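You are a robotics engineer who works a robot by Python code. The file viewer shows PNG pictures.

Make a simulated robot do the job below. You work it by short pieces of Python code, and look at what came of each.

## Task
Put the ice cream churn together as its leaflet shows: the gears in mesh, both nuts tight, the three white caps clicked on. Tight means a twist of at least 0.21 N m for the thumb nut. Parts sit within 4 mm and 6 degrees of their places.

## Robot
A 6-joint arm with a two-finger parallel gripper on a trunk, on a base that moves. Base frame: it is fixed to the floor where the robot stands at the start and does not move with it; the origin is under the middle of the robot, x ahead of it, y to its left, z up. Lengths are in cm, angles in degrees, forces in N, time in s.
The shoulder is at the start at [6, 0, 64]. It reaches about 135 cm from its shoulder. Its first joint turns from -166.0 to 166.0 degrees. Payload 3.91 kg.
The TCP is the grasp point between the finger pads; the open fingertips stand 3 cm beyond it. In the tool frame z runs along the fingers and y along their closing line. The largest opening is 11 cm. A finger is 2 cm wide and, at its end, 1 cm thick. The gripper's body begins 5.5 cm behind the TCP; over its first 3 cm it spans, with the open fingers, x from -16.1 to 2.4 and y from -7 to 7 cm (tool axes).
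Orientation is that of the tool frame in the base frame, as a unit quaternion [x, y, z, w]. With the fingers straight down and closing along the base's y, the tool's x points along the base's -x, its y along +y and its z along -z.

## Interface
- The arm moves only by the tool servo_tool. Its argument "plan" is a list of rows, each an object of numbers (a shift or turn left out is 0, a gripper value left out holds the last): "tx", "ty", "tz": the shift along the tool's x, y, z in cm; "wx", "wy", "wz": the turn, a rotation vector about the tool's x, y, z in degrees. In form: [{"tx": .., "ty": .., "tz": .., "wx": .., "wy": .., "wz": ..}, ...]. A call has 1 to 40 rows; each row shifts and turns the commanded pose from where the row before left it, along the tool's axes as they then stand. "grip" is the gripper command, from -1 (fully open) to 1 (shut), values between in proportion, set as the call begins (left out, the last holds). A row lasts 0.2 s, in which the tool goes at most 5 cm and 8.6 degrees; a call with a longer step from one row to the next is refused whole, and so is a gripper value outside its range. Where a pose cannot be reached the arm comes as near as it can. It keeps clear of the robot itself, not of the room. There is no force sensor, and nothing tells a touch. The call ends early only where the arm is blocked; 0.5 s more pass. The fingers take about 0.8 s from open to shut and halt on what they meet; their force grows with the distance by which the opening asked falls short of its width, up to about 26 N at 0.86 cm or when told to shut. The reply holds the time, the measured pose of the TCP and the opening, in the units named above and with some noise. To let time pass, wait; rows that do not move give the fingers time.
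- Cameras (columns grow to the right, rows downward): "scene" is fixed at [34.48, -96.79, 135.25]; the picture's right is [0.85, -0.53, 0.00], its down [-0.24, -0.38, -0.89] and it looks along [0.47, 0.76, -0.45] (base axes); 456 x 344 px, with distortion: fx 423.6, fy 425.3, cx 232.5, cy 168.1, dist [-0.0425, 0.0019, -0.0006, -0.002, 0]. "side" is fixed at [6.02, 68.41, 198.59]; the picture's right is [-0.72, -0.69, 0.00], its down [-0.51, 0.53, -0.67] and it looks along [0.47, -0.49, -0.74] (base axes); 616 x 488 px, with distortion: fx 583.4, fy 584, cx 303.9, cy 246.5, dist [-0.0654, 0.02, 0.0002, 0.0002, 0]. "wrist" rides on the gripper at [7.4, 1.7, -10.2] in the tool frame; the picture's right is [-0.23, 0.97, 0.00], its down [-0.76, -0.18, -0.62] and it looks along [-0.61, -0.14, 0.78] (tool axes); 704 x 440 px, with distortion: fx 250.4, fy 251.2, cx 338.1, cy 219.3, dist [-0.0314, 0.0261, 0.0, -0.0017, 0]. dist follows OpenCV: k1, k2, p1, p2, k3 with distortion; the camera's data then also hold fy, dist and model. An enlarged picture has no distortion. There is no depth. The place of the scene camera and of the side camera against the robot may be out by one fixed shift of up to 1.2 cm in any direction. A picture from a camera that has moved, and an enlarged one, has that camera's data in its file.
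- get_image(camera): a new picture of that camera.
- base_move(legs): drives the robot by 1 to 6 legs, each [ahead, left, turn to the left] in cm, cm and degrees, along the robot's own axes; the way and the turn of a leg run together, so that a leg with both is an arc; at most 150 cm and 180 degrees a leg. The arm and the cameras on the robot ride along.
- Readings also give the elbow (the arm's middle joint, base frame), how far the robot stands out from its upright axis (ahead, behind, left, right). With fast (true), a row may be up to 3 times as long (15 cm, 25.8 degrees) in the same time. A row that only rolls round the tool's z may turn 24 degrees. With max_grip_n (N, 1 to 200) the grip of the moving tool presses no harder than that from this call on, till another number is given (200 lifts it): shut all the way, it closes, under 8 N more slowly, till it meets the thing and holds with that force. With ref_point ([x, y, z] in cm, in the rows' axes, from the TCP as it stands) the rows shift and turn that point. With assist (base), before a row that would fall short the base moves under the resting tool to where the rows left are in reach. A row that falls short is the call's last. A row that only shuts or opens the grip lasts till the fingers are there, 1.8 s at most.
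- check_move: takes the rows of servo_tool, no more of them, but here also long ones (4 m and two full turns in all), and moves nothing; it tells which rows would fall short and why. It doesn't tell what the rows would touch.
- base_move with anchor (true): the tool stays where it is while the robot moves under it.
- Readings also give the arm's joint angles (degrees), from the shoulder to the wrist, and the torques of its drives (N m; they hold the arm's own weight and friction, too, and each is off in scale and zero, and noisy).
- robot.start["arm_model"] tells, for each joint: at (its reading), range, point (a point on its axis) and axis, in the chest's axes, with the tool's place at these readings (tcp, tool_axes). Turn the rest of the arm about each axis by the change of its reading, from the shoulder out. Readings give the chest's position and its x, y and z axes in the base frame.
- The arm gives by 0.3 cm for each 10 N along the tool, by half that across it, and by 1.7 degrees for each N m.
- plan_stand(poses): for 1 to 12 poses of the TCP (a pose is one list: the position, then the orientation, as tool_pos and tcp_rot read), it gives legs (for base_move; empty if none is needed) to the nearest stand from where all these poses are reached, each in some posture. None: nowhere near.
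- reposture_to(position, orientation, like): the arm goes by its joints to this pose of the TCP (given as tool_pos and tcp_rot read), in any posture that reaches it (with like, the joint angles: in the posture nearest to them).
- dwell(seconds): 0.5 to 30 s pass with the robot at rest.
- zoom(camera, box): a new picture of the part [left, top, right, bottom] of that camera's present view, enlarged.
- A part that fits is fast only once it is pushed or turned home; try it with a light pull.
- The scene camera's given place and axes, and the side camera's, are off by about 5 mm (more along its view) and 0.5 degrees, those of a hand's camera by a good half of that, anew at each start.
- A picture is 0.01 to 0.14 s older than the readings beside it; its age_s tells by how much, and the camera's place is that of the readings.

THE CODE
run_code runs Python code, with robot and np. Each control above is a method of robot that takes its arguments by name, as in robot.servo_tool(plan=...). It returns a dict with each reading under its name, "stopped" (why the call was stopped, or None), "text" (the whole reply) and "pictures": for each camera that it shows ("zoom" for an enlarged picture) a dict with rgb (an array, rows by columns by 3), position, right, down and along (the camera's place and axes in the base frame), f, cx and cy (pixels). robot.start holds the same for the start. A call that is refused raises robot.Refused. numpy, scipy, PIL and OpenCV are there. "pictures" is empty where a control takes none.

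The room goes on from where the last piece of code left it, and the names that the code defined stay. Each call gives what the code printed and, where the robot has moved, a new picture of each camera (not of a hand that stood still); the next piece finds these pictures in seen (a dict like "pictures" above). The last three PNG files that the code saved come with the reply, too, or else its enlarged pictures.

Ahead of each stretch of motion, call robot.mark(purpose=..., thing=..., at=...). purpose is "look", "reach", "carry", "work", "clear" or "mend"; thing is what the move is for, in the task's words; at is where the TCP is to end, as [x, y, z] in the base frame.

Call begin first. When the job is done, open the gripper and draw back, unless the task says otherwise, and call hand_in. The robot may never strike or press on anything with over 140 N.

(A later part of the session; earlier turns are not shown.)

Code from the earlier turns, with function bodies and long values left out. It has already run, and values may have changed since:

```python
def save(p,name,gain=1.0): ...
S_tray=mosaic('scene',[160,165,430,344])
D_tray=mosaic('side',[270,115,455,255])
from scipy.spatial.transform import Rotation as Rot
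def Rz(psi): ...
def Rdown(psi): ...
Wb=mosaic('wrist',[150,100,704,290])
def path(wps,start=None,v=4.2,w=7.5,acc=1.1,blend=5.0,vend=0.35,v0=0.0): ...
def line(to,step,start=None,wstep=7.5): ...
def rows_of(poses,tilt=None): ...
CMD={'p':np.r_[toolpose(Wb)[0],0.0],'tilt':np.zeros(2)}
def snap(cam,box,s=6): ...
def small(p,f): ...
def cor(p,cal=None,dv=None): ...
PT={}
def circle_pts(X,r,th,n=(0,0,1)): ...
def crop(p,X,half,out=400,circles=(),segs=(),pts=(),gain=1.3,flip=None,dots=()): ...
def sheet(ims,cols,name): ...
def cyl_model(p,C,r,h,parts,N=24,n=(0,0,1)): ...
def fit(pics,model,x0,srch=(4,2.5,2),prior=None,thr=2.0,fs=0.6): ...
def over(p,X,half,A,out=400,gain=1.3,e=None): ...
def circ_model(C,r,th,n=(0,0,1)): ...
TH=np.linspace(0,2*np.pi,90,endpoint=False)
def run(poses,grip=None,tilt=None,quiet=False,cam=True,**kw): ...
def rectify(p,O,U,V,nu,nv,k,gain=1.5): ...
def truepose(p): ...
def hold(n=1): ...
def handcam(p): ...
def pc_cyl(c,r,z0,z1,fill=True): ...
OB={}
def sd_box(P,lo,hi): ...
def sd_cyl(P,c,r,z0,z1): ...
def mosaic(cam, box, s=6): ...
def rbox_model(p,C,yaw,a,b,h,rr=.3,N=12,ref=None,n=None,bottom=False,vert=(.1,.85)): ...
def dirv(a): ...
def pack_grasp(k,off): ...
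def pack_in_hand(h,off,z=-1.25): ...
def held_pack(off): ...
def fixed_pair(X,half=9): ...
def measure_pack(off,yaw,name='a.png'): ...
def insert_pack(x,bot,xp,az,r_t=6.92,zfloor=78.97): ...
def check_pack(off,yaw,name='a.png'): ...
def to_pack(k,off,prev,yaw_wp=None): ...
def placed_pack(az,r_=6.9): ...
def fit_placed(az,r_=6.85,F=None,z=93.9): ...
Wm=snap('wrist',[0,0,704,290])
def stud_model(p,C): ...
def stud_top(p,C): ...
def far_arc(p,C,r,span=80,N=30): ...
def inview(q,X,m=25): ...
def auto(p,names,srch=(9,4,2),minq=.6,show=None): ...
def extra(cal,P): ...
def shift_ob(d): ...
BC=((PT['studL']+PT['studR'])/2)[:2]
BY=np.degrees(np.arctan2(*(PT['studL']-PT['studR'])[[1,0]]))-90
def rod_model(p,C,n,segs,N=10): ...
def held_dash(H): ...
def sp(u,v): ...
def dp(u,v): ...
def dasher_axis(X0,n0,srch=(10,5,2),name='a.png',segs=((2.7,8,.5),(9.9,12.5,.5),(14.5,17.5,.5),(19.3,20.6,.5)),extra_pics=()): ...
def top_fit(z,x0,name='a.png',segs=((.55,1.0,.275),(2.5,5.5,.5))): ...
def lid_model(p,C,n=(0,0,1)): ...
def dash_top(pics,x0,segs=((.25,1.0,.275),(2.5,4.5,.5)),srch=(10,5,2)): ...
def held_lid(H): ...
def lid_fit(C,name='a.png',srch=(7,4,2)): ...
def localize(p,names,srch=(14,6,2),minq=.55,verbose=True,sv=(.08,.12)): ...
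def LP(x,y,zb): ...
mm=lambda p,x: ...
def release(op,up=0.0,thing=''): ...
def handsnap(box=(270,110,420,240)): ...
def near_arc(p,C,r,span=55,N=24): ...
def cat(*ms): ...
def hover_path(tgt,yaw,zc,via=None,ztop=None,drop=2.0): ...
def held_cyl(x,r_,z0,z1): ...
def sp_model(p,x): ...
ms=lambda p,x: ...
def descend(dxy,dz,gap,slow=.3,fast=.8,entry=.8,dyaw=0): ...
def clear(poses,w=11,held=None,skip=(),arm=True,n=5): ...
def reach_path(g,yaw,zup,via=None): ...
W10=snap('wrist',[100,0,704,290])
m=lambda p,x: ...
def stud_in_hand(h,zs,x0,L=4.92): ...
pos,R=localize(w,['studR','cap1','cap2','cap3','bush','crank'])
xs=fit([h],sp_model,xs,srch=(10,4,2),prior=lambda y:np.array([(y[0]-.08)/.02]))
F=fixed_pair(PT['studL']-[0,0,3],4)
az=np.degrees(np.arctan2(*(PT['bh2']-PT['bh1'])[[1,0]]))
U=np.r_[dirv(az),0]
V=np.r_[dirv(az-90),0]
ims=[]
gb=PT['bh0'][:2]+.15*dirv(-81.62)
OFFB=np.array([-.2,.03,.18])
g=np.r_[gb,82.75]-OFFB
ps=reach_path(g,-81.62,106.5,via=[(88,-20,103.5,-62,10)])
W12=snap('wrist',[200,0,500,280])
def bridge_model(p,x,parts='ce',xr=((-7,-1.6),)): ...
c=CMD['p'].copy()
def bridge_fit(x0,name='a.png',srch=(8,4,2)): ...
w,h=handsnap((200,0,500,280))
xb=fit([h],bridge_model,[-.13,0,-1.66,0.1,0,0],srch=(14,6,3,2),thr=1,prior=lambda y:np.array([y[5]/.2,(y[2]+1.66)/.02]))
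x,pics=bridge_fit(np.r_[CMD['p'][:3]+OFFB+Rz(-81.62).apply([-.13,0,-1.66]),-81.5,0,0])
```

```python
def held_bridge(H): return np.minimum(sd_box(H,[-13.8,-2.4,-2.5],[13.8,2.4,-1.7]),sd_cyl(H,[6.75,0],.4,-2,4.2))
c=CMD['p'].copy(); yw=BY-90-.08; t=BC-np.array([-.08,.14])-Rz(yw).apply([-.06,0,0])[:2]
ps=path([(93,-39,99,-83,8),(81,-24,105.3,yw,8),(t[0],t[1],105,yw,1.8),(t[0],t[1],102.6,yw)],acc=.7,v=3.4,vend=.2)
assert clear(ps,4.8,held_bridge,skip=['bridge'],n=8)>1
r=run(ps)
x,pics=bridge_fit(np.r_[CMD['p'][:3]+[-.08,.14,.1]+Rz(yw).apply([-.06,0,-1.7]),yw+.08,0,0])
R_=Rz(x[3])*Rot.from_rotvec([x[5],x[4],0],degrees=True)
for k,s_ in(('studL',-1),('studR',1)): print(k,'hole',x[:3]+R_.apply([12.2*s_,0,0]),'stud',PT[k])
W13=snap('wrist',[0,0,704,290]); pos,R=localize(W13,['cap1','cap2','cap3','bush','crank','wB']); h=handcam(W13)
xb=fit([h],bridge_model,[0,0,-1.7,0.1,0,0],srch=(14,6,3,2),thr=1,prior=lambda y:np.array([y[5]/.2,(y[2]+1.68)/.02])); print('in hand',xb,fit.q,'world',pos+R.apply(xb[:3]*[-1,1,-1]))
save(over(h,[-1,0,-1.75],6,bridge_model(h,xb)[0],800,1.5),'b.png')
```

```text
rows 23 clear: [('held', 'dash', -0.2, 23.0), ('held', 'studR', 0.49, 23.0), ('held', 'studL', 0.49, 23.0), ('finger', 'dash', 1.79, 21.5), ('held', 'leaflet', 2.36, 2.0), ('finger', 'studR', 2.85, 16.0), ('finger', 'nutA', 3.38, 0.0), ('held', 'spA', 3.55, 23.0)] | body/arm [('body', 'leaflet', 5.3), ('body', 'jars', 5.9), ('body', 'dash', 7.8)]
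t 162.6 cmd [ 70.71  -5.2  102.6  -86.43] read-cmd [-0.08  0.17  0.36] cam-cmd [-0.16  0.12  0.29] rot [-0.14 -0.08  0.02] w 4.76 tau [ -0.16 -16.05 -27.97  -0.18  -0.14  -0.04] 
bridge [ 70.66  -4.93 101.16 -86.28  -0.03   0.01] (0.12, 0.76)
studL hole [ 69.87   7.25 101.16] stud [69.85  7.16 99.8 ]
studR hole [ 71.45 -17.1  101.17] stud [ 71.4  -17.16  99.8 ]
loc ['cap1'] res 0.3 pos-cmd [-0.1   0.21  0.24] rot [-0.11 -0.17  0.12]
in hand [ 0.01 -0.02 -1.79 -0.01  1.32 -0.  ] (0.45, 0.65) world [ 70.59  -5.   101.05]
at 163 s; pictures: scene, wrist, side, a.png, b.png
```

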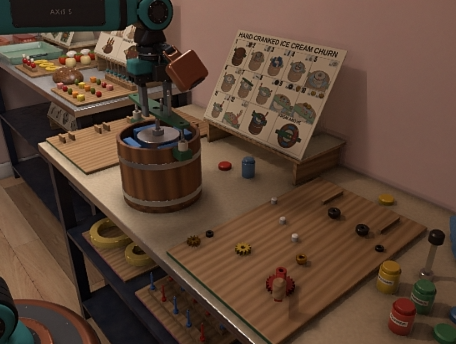

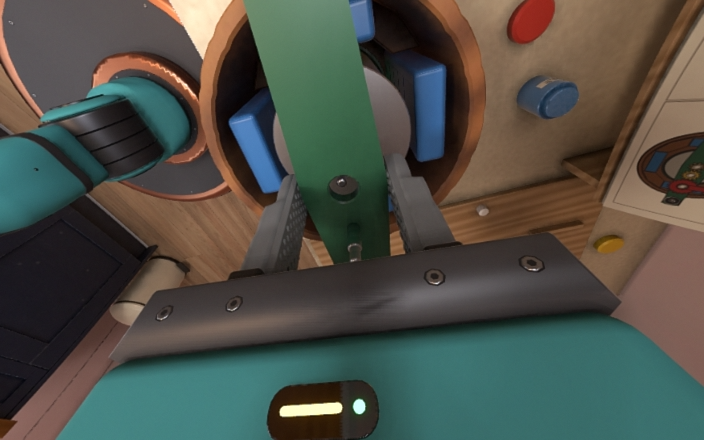

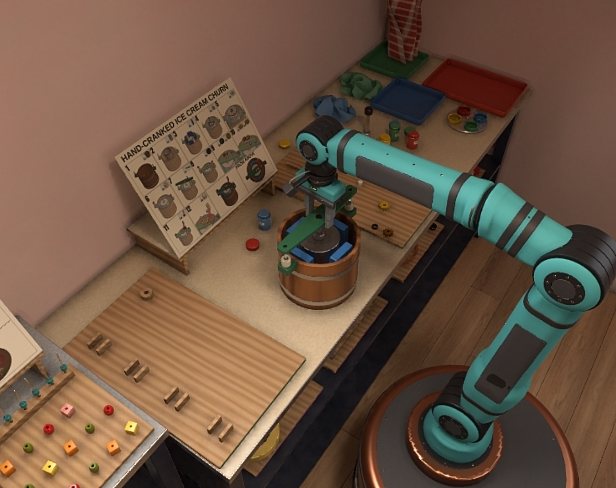

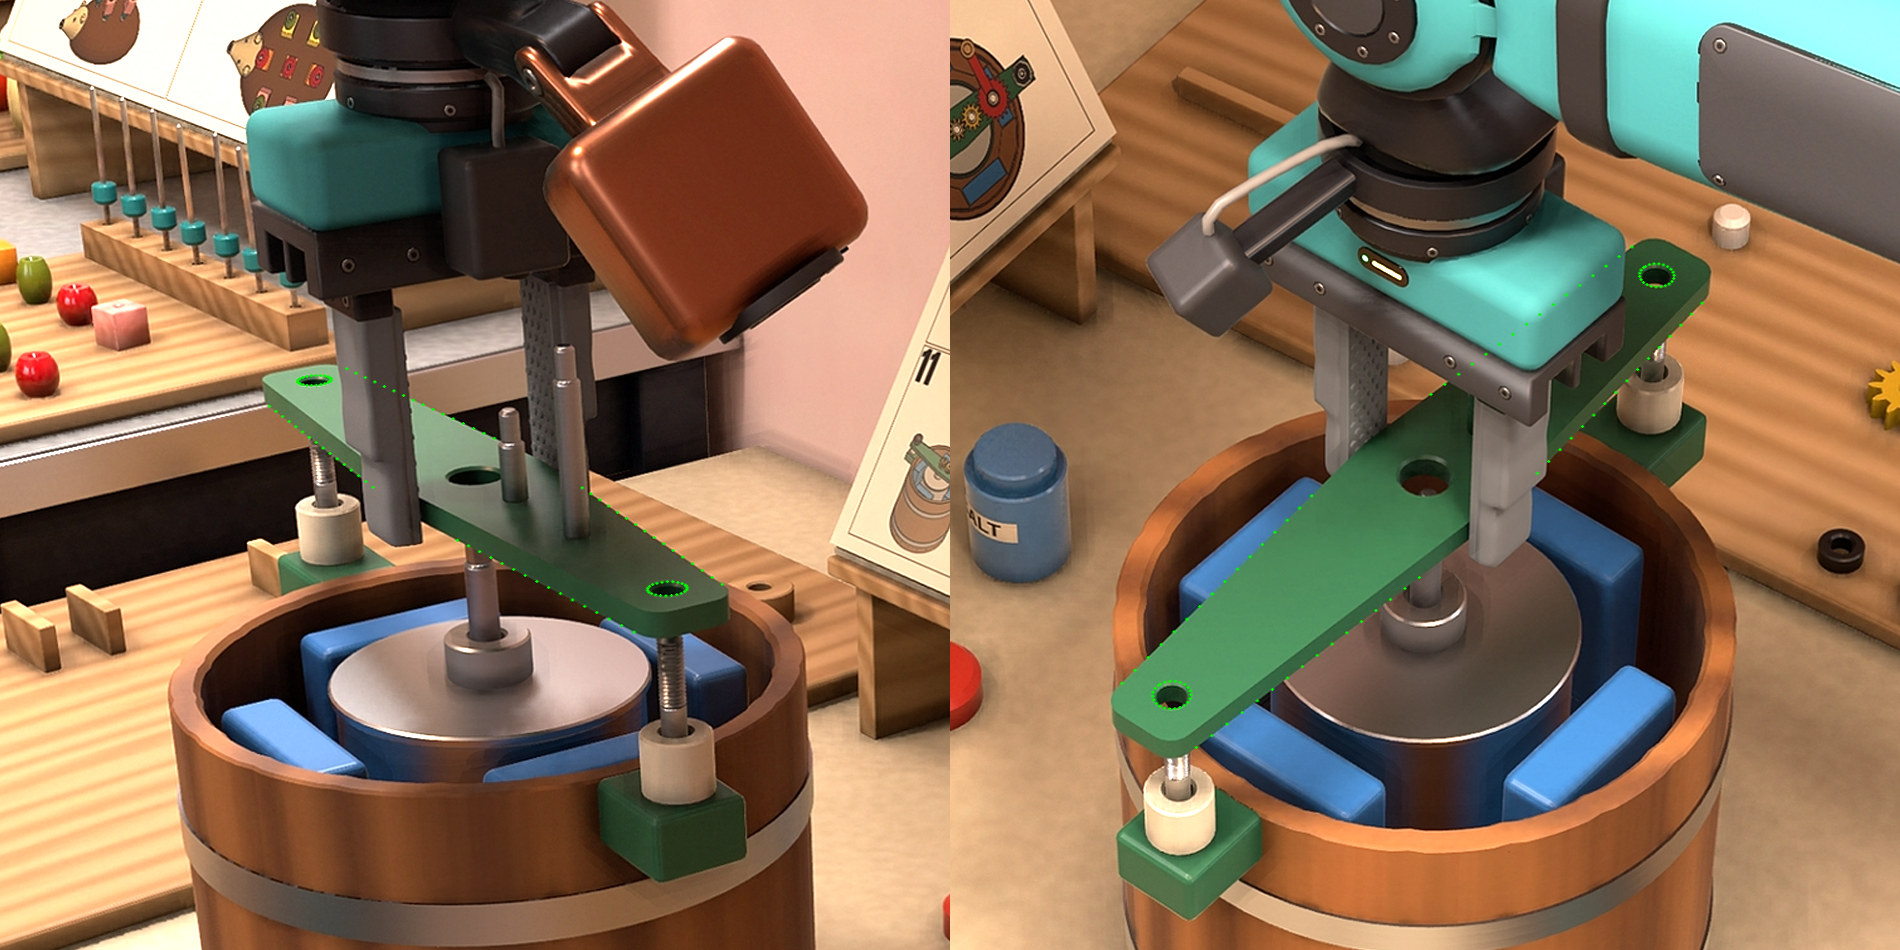

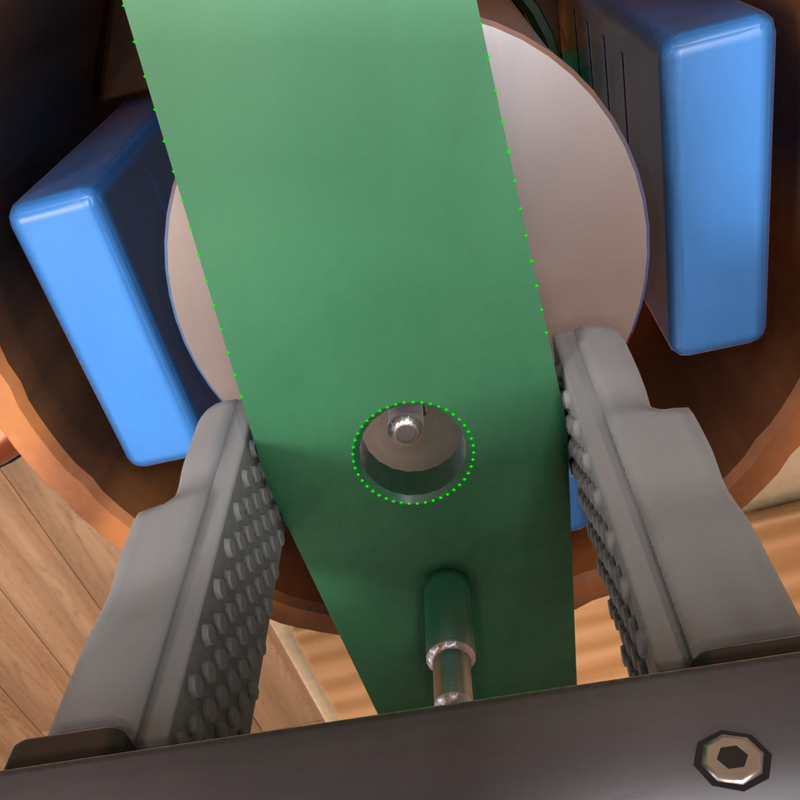

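```python
r=run(descend([-.01,-.06],-1.6,.56,slow=.25,entry=1.1,dyaw=-.04))
x,pics=bridge_fit(x+[0,-.06,-1.6,0,0,0])
```

```text
t 164.3 cmd [ 70.7   -5.26 101.   -86.47] read-cmd [-0.27  0.15  0.3 ] cam-cmd [-0.07  0.1   0.35] rot [-0.06 -0.09  0.09] w 4.76 tau [  0.39 -17.42 -28.28   0.    -0.16  -0.09] 
bridge [ 70.64  -5.06  99.57 -86.23   0.2   -0.03] (0.11, 0.7)
at 164 s; pictures: scene, wrist, side, a.png
```

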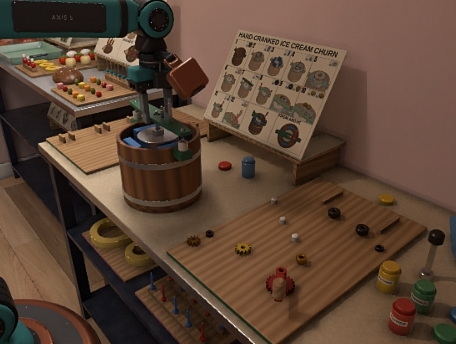

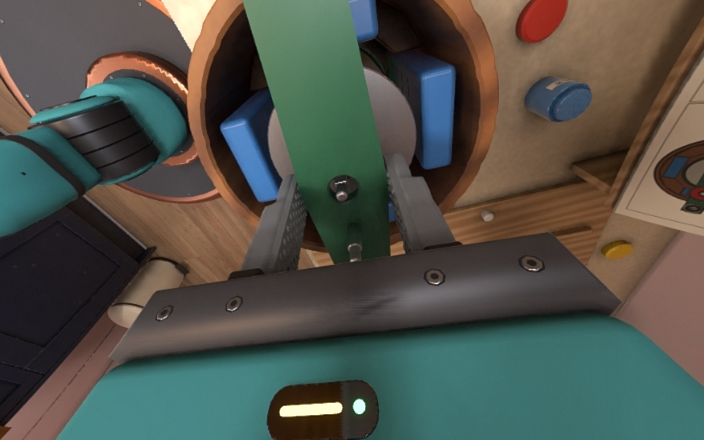

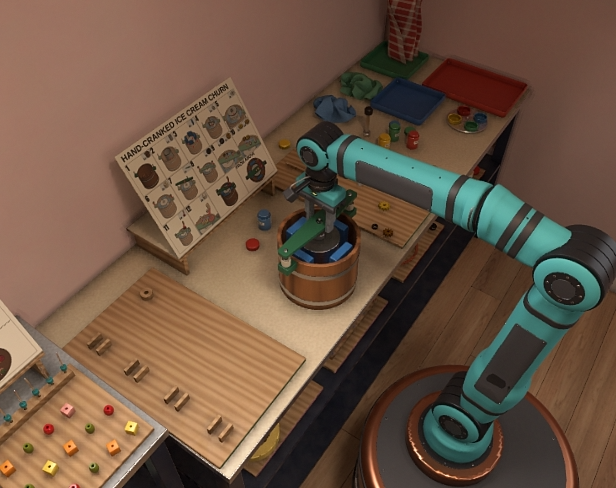

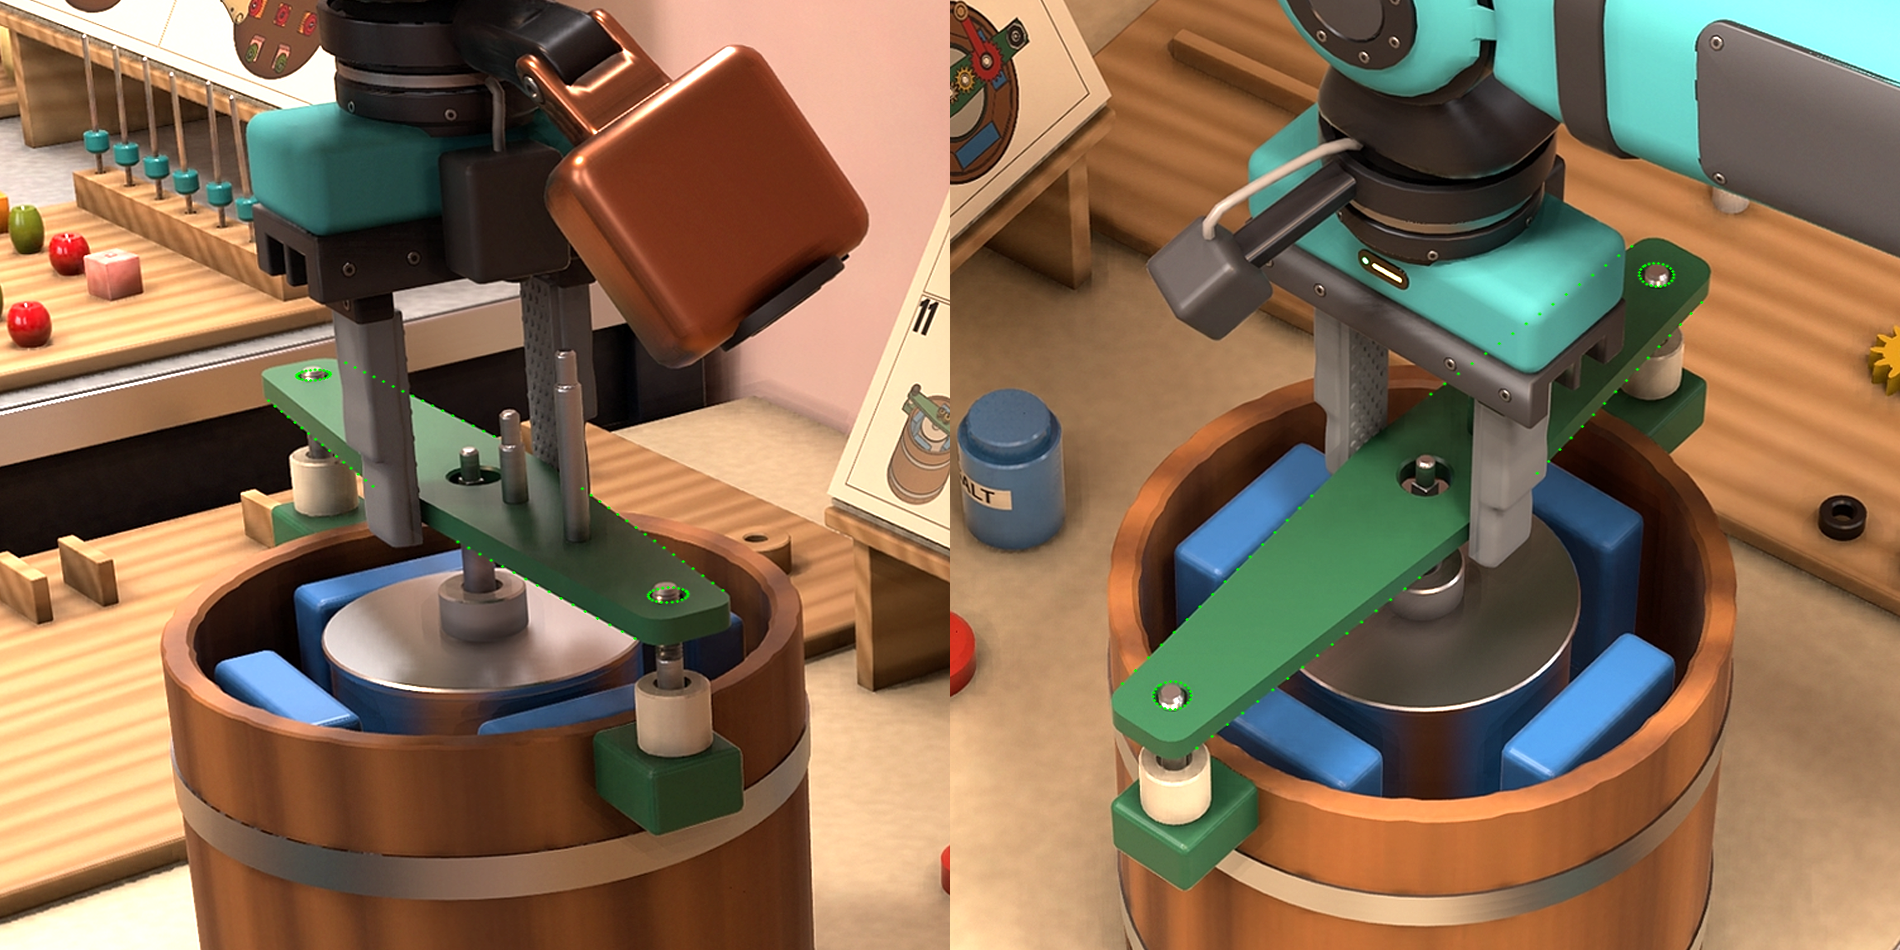

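```python
c=CMD['p'].copy(); a=c+[-.02,.07,-.6,0]
r=run(line(a,.3)+line(a+[0,0,-1.55,0],.35,start=a))
x,pics=bridge_fit(x+[-.02,.07,-2.0,0,0,0])
```

```text
t 166.2 cmd [ 70.68  -5.19  98.85 -86.47] read-cmd [-0.16 -0.09  0.39] cam-cmd [-0.14  0.07  0.39] rot [-0.03 -0.11  0.11] w 4.76 tau [ -1.16 -14.07 -25.87   0.19  -0.23   0.04] 
bridge [ 70.59  -5.04  97.56 -86.17   0.04  -0.02] (0.11, 0.69)
at 166 s; pictures: scene, wrist, side, a.png
```

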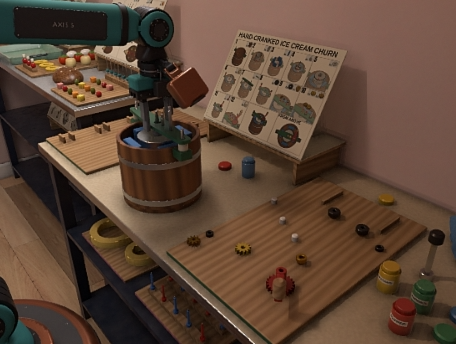

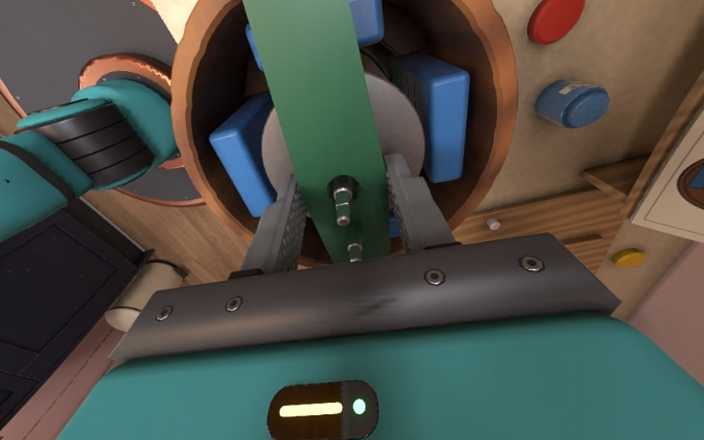

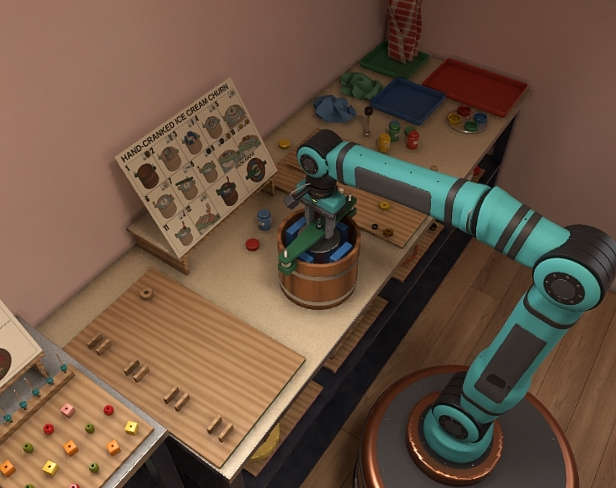

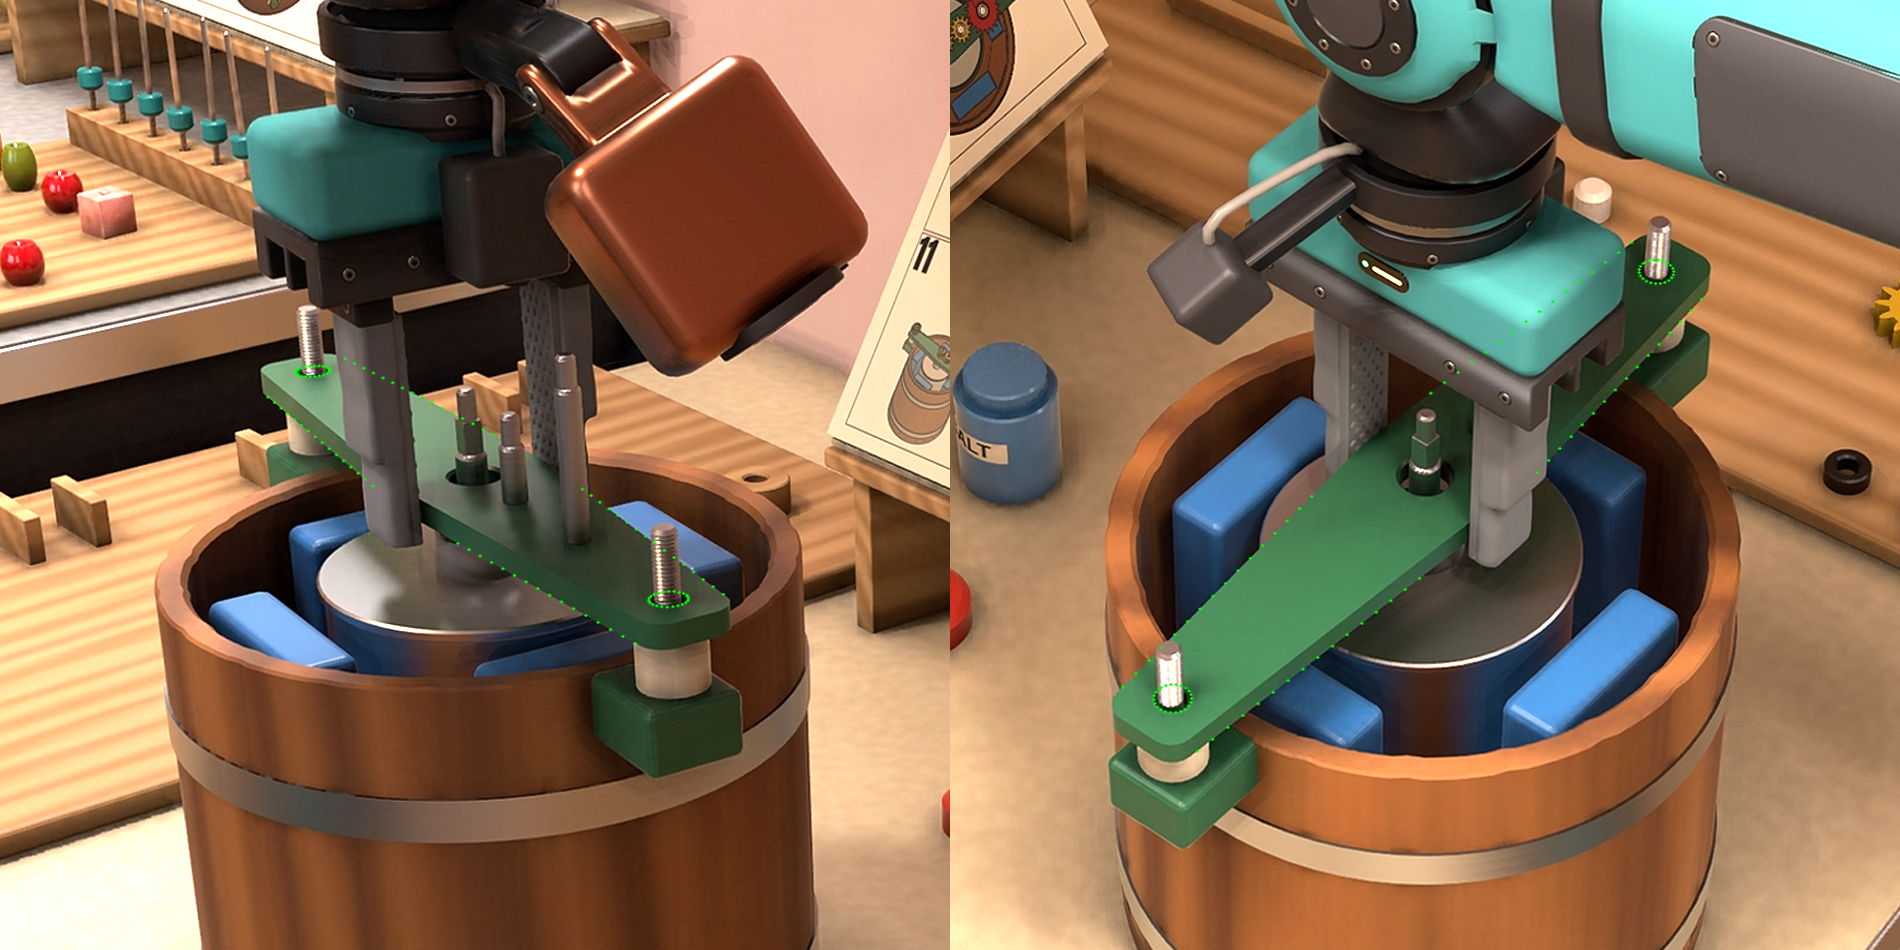

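```python
BR=x.copy()
w,h=handsnap((200,0,500,280)); xb=fit([h],lambda p,x:bridge_model(p,np.r_[x[:2],-1.68,x[2]]),[0,0,0],srch=(14,6,3,2),thr=1); print('bridge in hand',xb,fit.q)
zt=-1.68+100.47-97.56
md=lambda p,x:cat(rod_model(p,np.r_[x,zt],[0,0],[(.3,1.0,.272),(2.45,2.9,.497)],10),circ_model(np.r_[x,zt],.16,TH[::4]))
xs=fit([h],md,[-.15,0],srch=(14,6,2),thr=1); print('shaft in hand',xs,fit.q,'offset, base axes',Rz(-86.3).apply(np.r_[xs-xb[:2],0])[:2])
ims=[over(h,[0,0,-.5],2.5,np.vstack([md(h,xs)[0],circle_pts(np.r_[xb[:2],-1.68],.95,TH[::2])]),620,1.4)]
for k,ps_ in (('nutA',(W10,W12)),('nutB',(Wb,D_tray))):
    for p in ps_:
        q=cor(p); ims.append(rectify(q,PT[k]+[2.2,2.2,.08],[0,-1,0],[-1,0,0],4.4,4.4,620/4.4,2.4))
ims.append(crop(cor(S_tray),PT['nutB']-[0,0,.8],2.3,620,gain=2.4))
sheet(ims,3,'a.png')
```

```text
bridge in hand [-0.04 -0.01  0.19] (0.39, 0.49)
shaft in hand [-0.14 -0.03] (0.46, 0.33) offset, base axes [-0.02  0.1 ]
at 166 s; pictures: a.png
```

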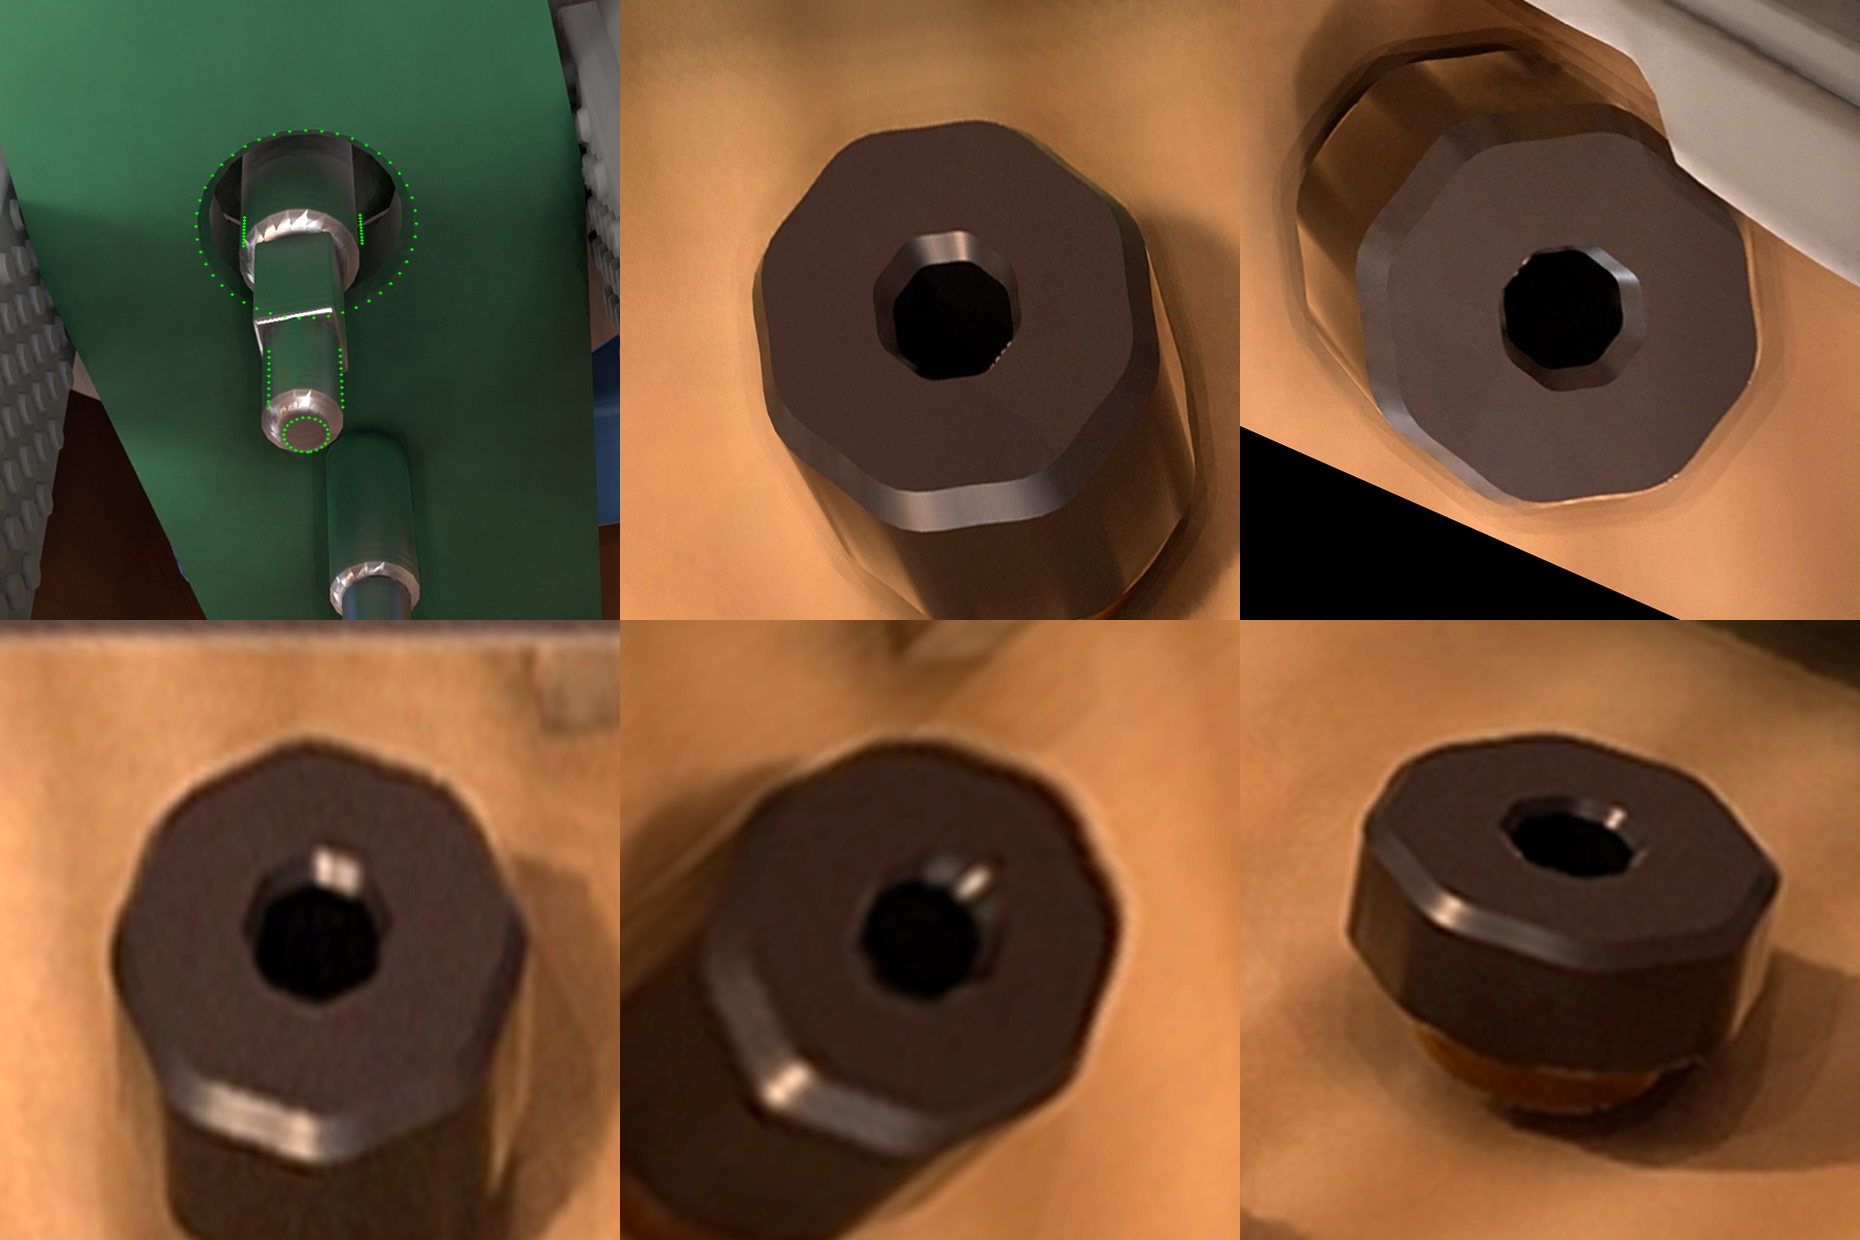

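```python
import inspect
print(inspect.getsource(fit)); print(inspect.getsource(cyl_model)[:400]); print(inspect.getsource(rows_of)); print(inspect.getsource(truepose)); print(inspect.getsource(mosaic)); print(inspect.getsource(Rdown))
ims=[robot.get_image(camera=c)['pictures'][c] for c in('scene','side','wrist')]
sheet([small(ims[0],1.9),small(ims[1],1.35),small(ims[2],1.2)],2,'a.png')
F=fixed_pair(PT['nutA'],4); F2=fixed_pair(PT['nutB'],4)
sheet([crop(cor(p),PT['nutA']-[0,0,.8],2.6,480,gain=2.2) for p in F]+[crop(cor(p),PT['nutB']-[0,0,.8],2.6,480,gain=2.2) for p in F2],4,'b.png')
```

```text
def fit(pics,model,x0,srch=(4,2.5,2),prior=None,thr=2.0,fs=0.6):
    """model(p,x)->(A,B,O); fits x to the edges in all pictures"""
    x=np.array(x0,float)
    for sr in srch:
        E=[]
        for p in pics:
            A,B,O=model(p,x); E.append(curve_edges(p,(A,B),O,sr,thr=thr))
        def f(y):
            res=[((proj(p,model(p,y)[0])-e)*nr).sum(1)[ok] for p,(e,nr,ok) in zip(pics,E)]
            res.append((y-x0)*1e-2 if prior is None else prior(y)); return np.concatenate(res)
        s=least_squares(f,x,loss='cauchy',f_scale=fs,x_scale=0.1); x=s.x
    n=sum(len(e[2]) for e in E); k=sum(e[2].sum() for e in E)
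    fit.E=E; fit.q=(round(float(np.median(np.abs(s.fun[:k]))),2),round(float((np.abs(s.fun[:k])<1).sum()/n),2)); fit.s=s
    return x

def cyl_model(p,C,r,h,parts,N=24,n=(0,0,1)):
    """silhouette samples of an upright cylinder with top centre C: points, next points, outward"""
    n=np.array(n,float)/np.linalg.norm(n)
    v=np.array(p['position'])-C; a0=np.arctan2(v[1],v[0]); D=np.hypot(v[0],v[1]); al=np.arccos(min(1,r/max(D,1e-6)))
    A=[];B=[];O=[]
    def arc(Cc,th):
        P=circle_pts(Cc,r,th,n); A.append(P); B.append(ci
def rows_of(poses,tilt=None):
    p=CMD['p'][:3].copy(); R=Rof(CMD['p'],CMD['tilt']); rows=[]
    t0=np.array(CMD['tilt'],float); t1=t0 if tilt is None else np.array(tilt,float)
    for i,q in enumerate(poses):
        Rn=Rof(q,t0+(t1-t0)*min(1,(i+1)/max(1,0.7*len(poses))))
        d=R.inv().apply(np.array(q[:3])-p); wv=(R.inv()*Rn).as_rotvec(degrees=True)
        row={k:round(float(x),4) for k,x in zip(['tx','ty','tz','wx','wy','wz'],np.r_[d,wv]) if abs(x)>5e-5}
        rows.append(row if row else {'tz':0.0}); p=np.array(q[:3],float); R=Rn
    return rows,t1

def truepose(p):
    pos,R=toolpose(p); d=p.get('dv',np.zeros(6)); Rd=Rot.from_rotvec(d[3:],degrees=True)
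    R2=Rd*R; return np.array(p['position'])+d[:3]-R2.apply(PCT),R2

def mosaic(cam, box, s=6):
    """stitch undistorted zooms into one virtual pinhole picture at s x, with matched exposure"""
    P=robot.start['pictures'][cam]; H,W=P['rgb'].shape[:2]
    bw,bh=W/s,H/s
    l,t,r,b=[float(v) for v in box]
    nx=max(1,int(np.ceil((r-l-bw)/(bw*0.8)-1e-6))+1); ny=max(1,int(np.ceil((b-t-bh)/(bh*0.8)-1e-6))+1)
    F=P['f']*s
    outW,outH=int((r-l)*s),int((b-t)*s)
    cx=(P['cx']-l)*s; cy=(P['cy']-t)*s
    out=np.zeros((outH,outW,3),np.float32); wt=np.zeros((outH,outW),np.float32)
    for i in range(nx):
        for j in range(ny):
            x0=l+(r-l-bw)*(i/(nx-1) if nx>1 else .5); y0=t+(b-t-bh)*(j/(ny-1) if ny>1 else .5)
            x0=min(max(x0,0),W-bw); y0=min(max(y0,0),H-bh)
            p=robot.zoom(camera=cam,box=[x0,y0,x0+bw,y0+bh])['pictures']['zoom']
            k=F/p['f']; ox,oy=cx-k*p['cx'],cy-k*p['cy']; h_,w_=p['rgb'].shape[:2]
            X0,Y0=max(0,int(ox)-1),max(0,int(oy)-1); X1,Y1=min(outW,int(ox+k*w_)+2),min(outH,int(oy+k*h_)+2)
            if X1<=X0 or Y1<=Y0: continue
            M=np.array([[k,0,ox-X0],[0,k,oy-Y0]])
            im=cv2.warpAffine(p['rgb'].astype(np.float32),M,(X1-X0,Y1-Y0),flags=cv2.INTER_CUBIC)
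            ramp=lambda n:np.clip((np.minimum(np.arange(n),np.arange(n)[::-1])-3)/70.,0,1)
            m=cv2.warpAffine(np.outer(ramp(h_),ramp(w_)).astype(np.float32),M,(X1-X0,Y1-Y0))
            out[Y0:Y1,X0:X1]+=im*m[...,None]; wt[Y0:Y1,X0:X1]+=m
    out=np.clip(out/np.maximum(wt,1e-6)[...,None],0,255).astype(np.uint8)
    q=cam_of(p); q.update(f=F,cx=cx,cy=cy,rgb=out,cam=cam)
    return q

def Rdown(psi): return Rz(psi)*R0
at 166 s; pictures: a.png, b.png
```

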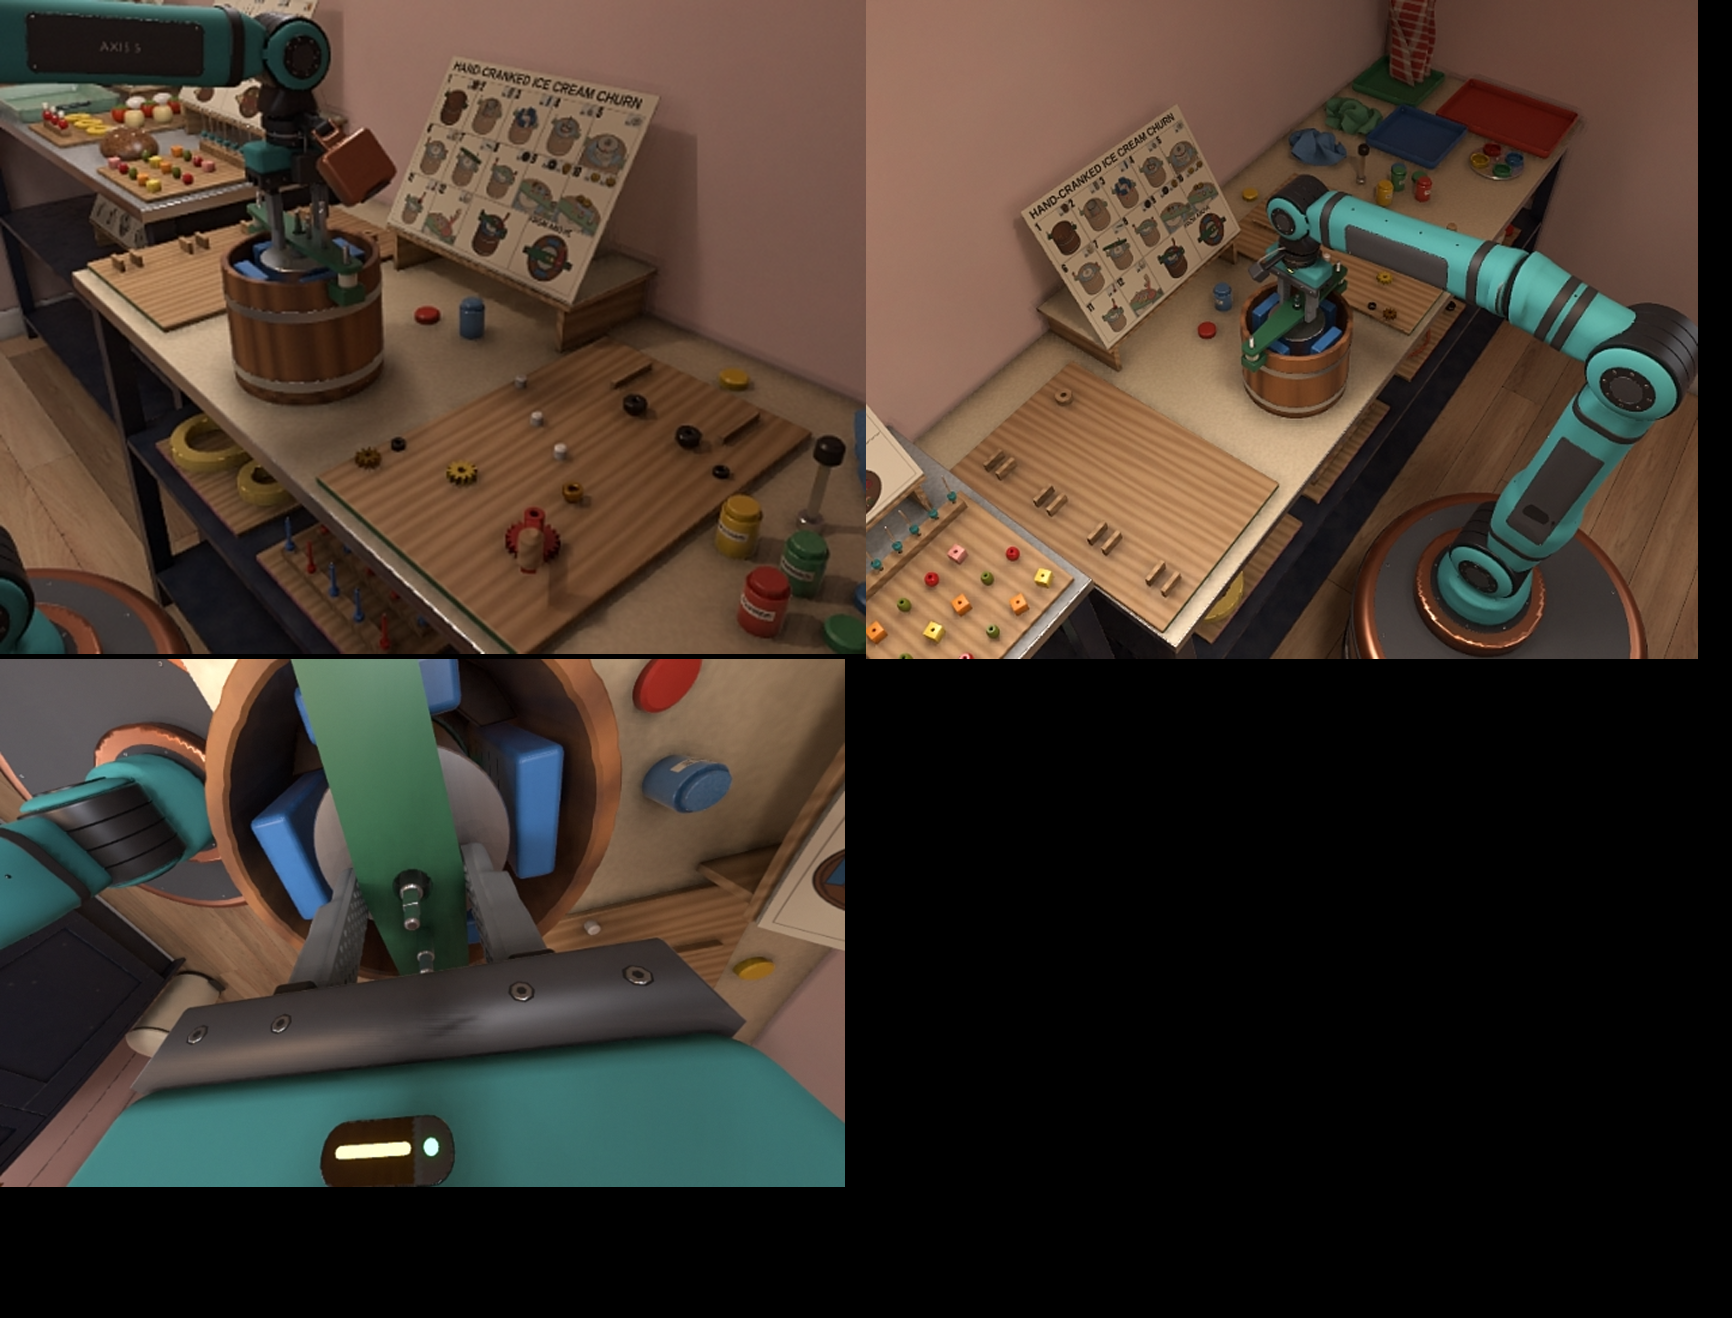

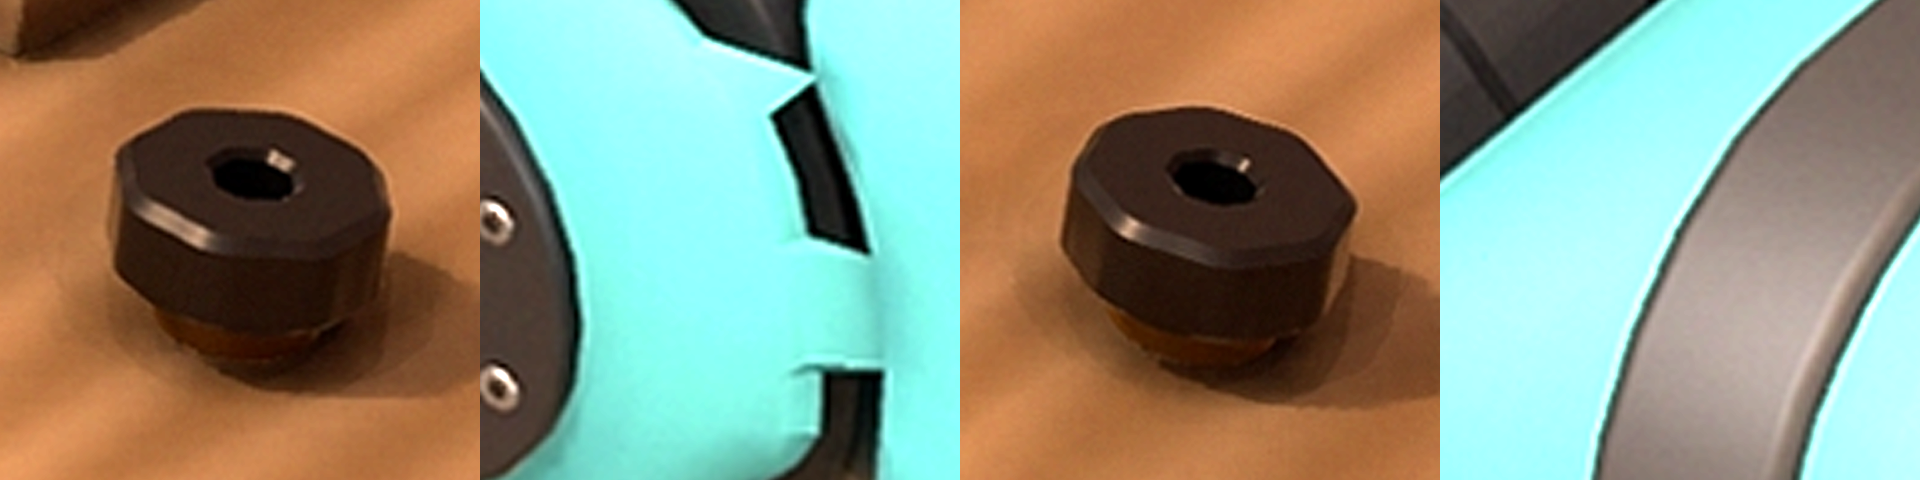

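```python
L=snap('scene',[200,25,350,165])
save(small(L,2.0),'a.png',1.7)
F=fixed_pair(PT['studR'],4); F2=fixed_pair(PT['studL'],4)
sheet([crop(cor(p),PT['studR']-[0,0,2],3.6,480,gain=1.8) for p in F]+[crop(cor(p),PT['studL']-[0,0,2],3.6,480,gain=1.8) for p in F2],4,'b.png')
```

```text
at 166 s; pictures: a.png, b.png
```

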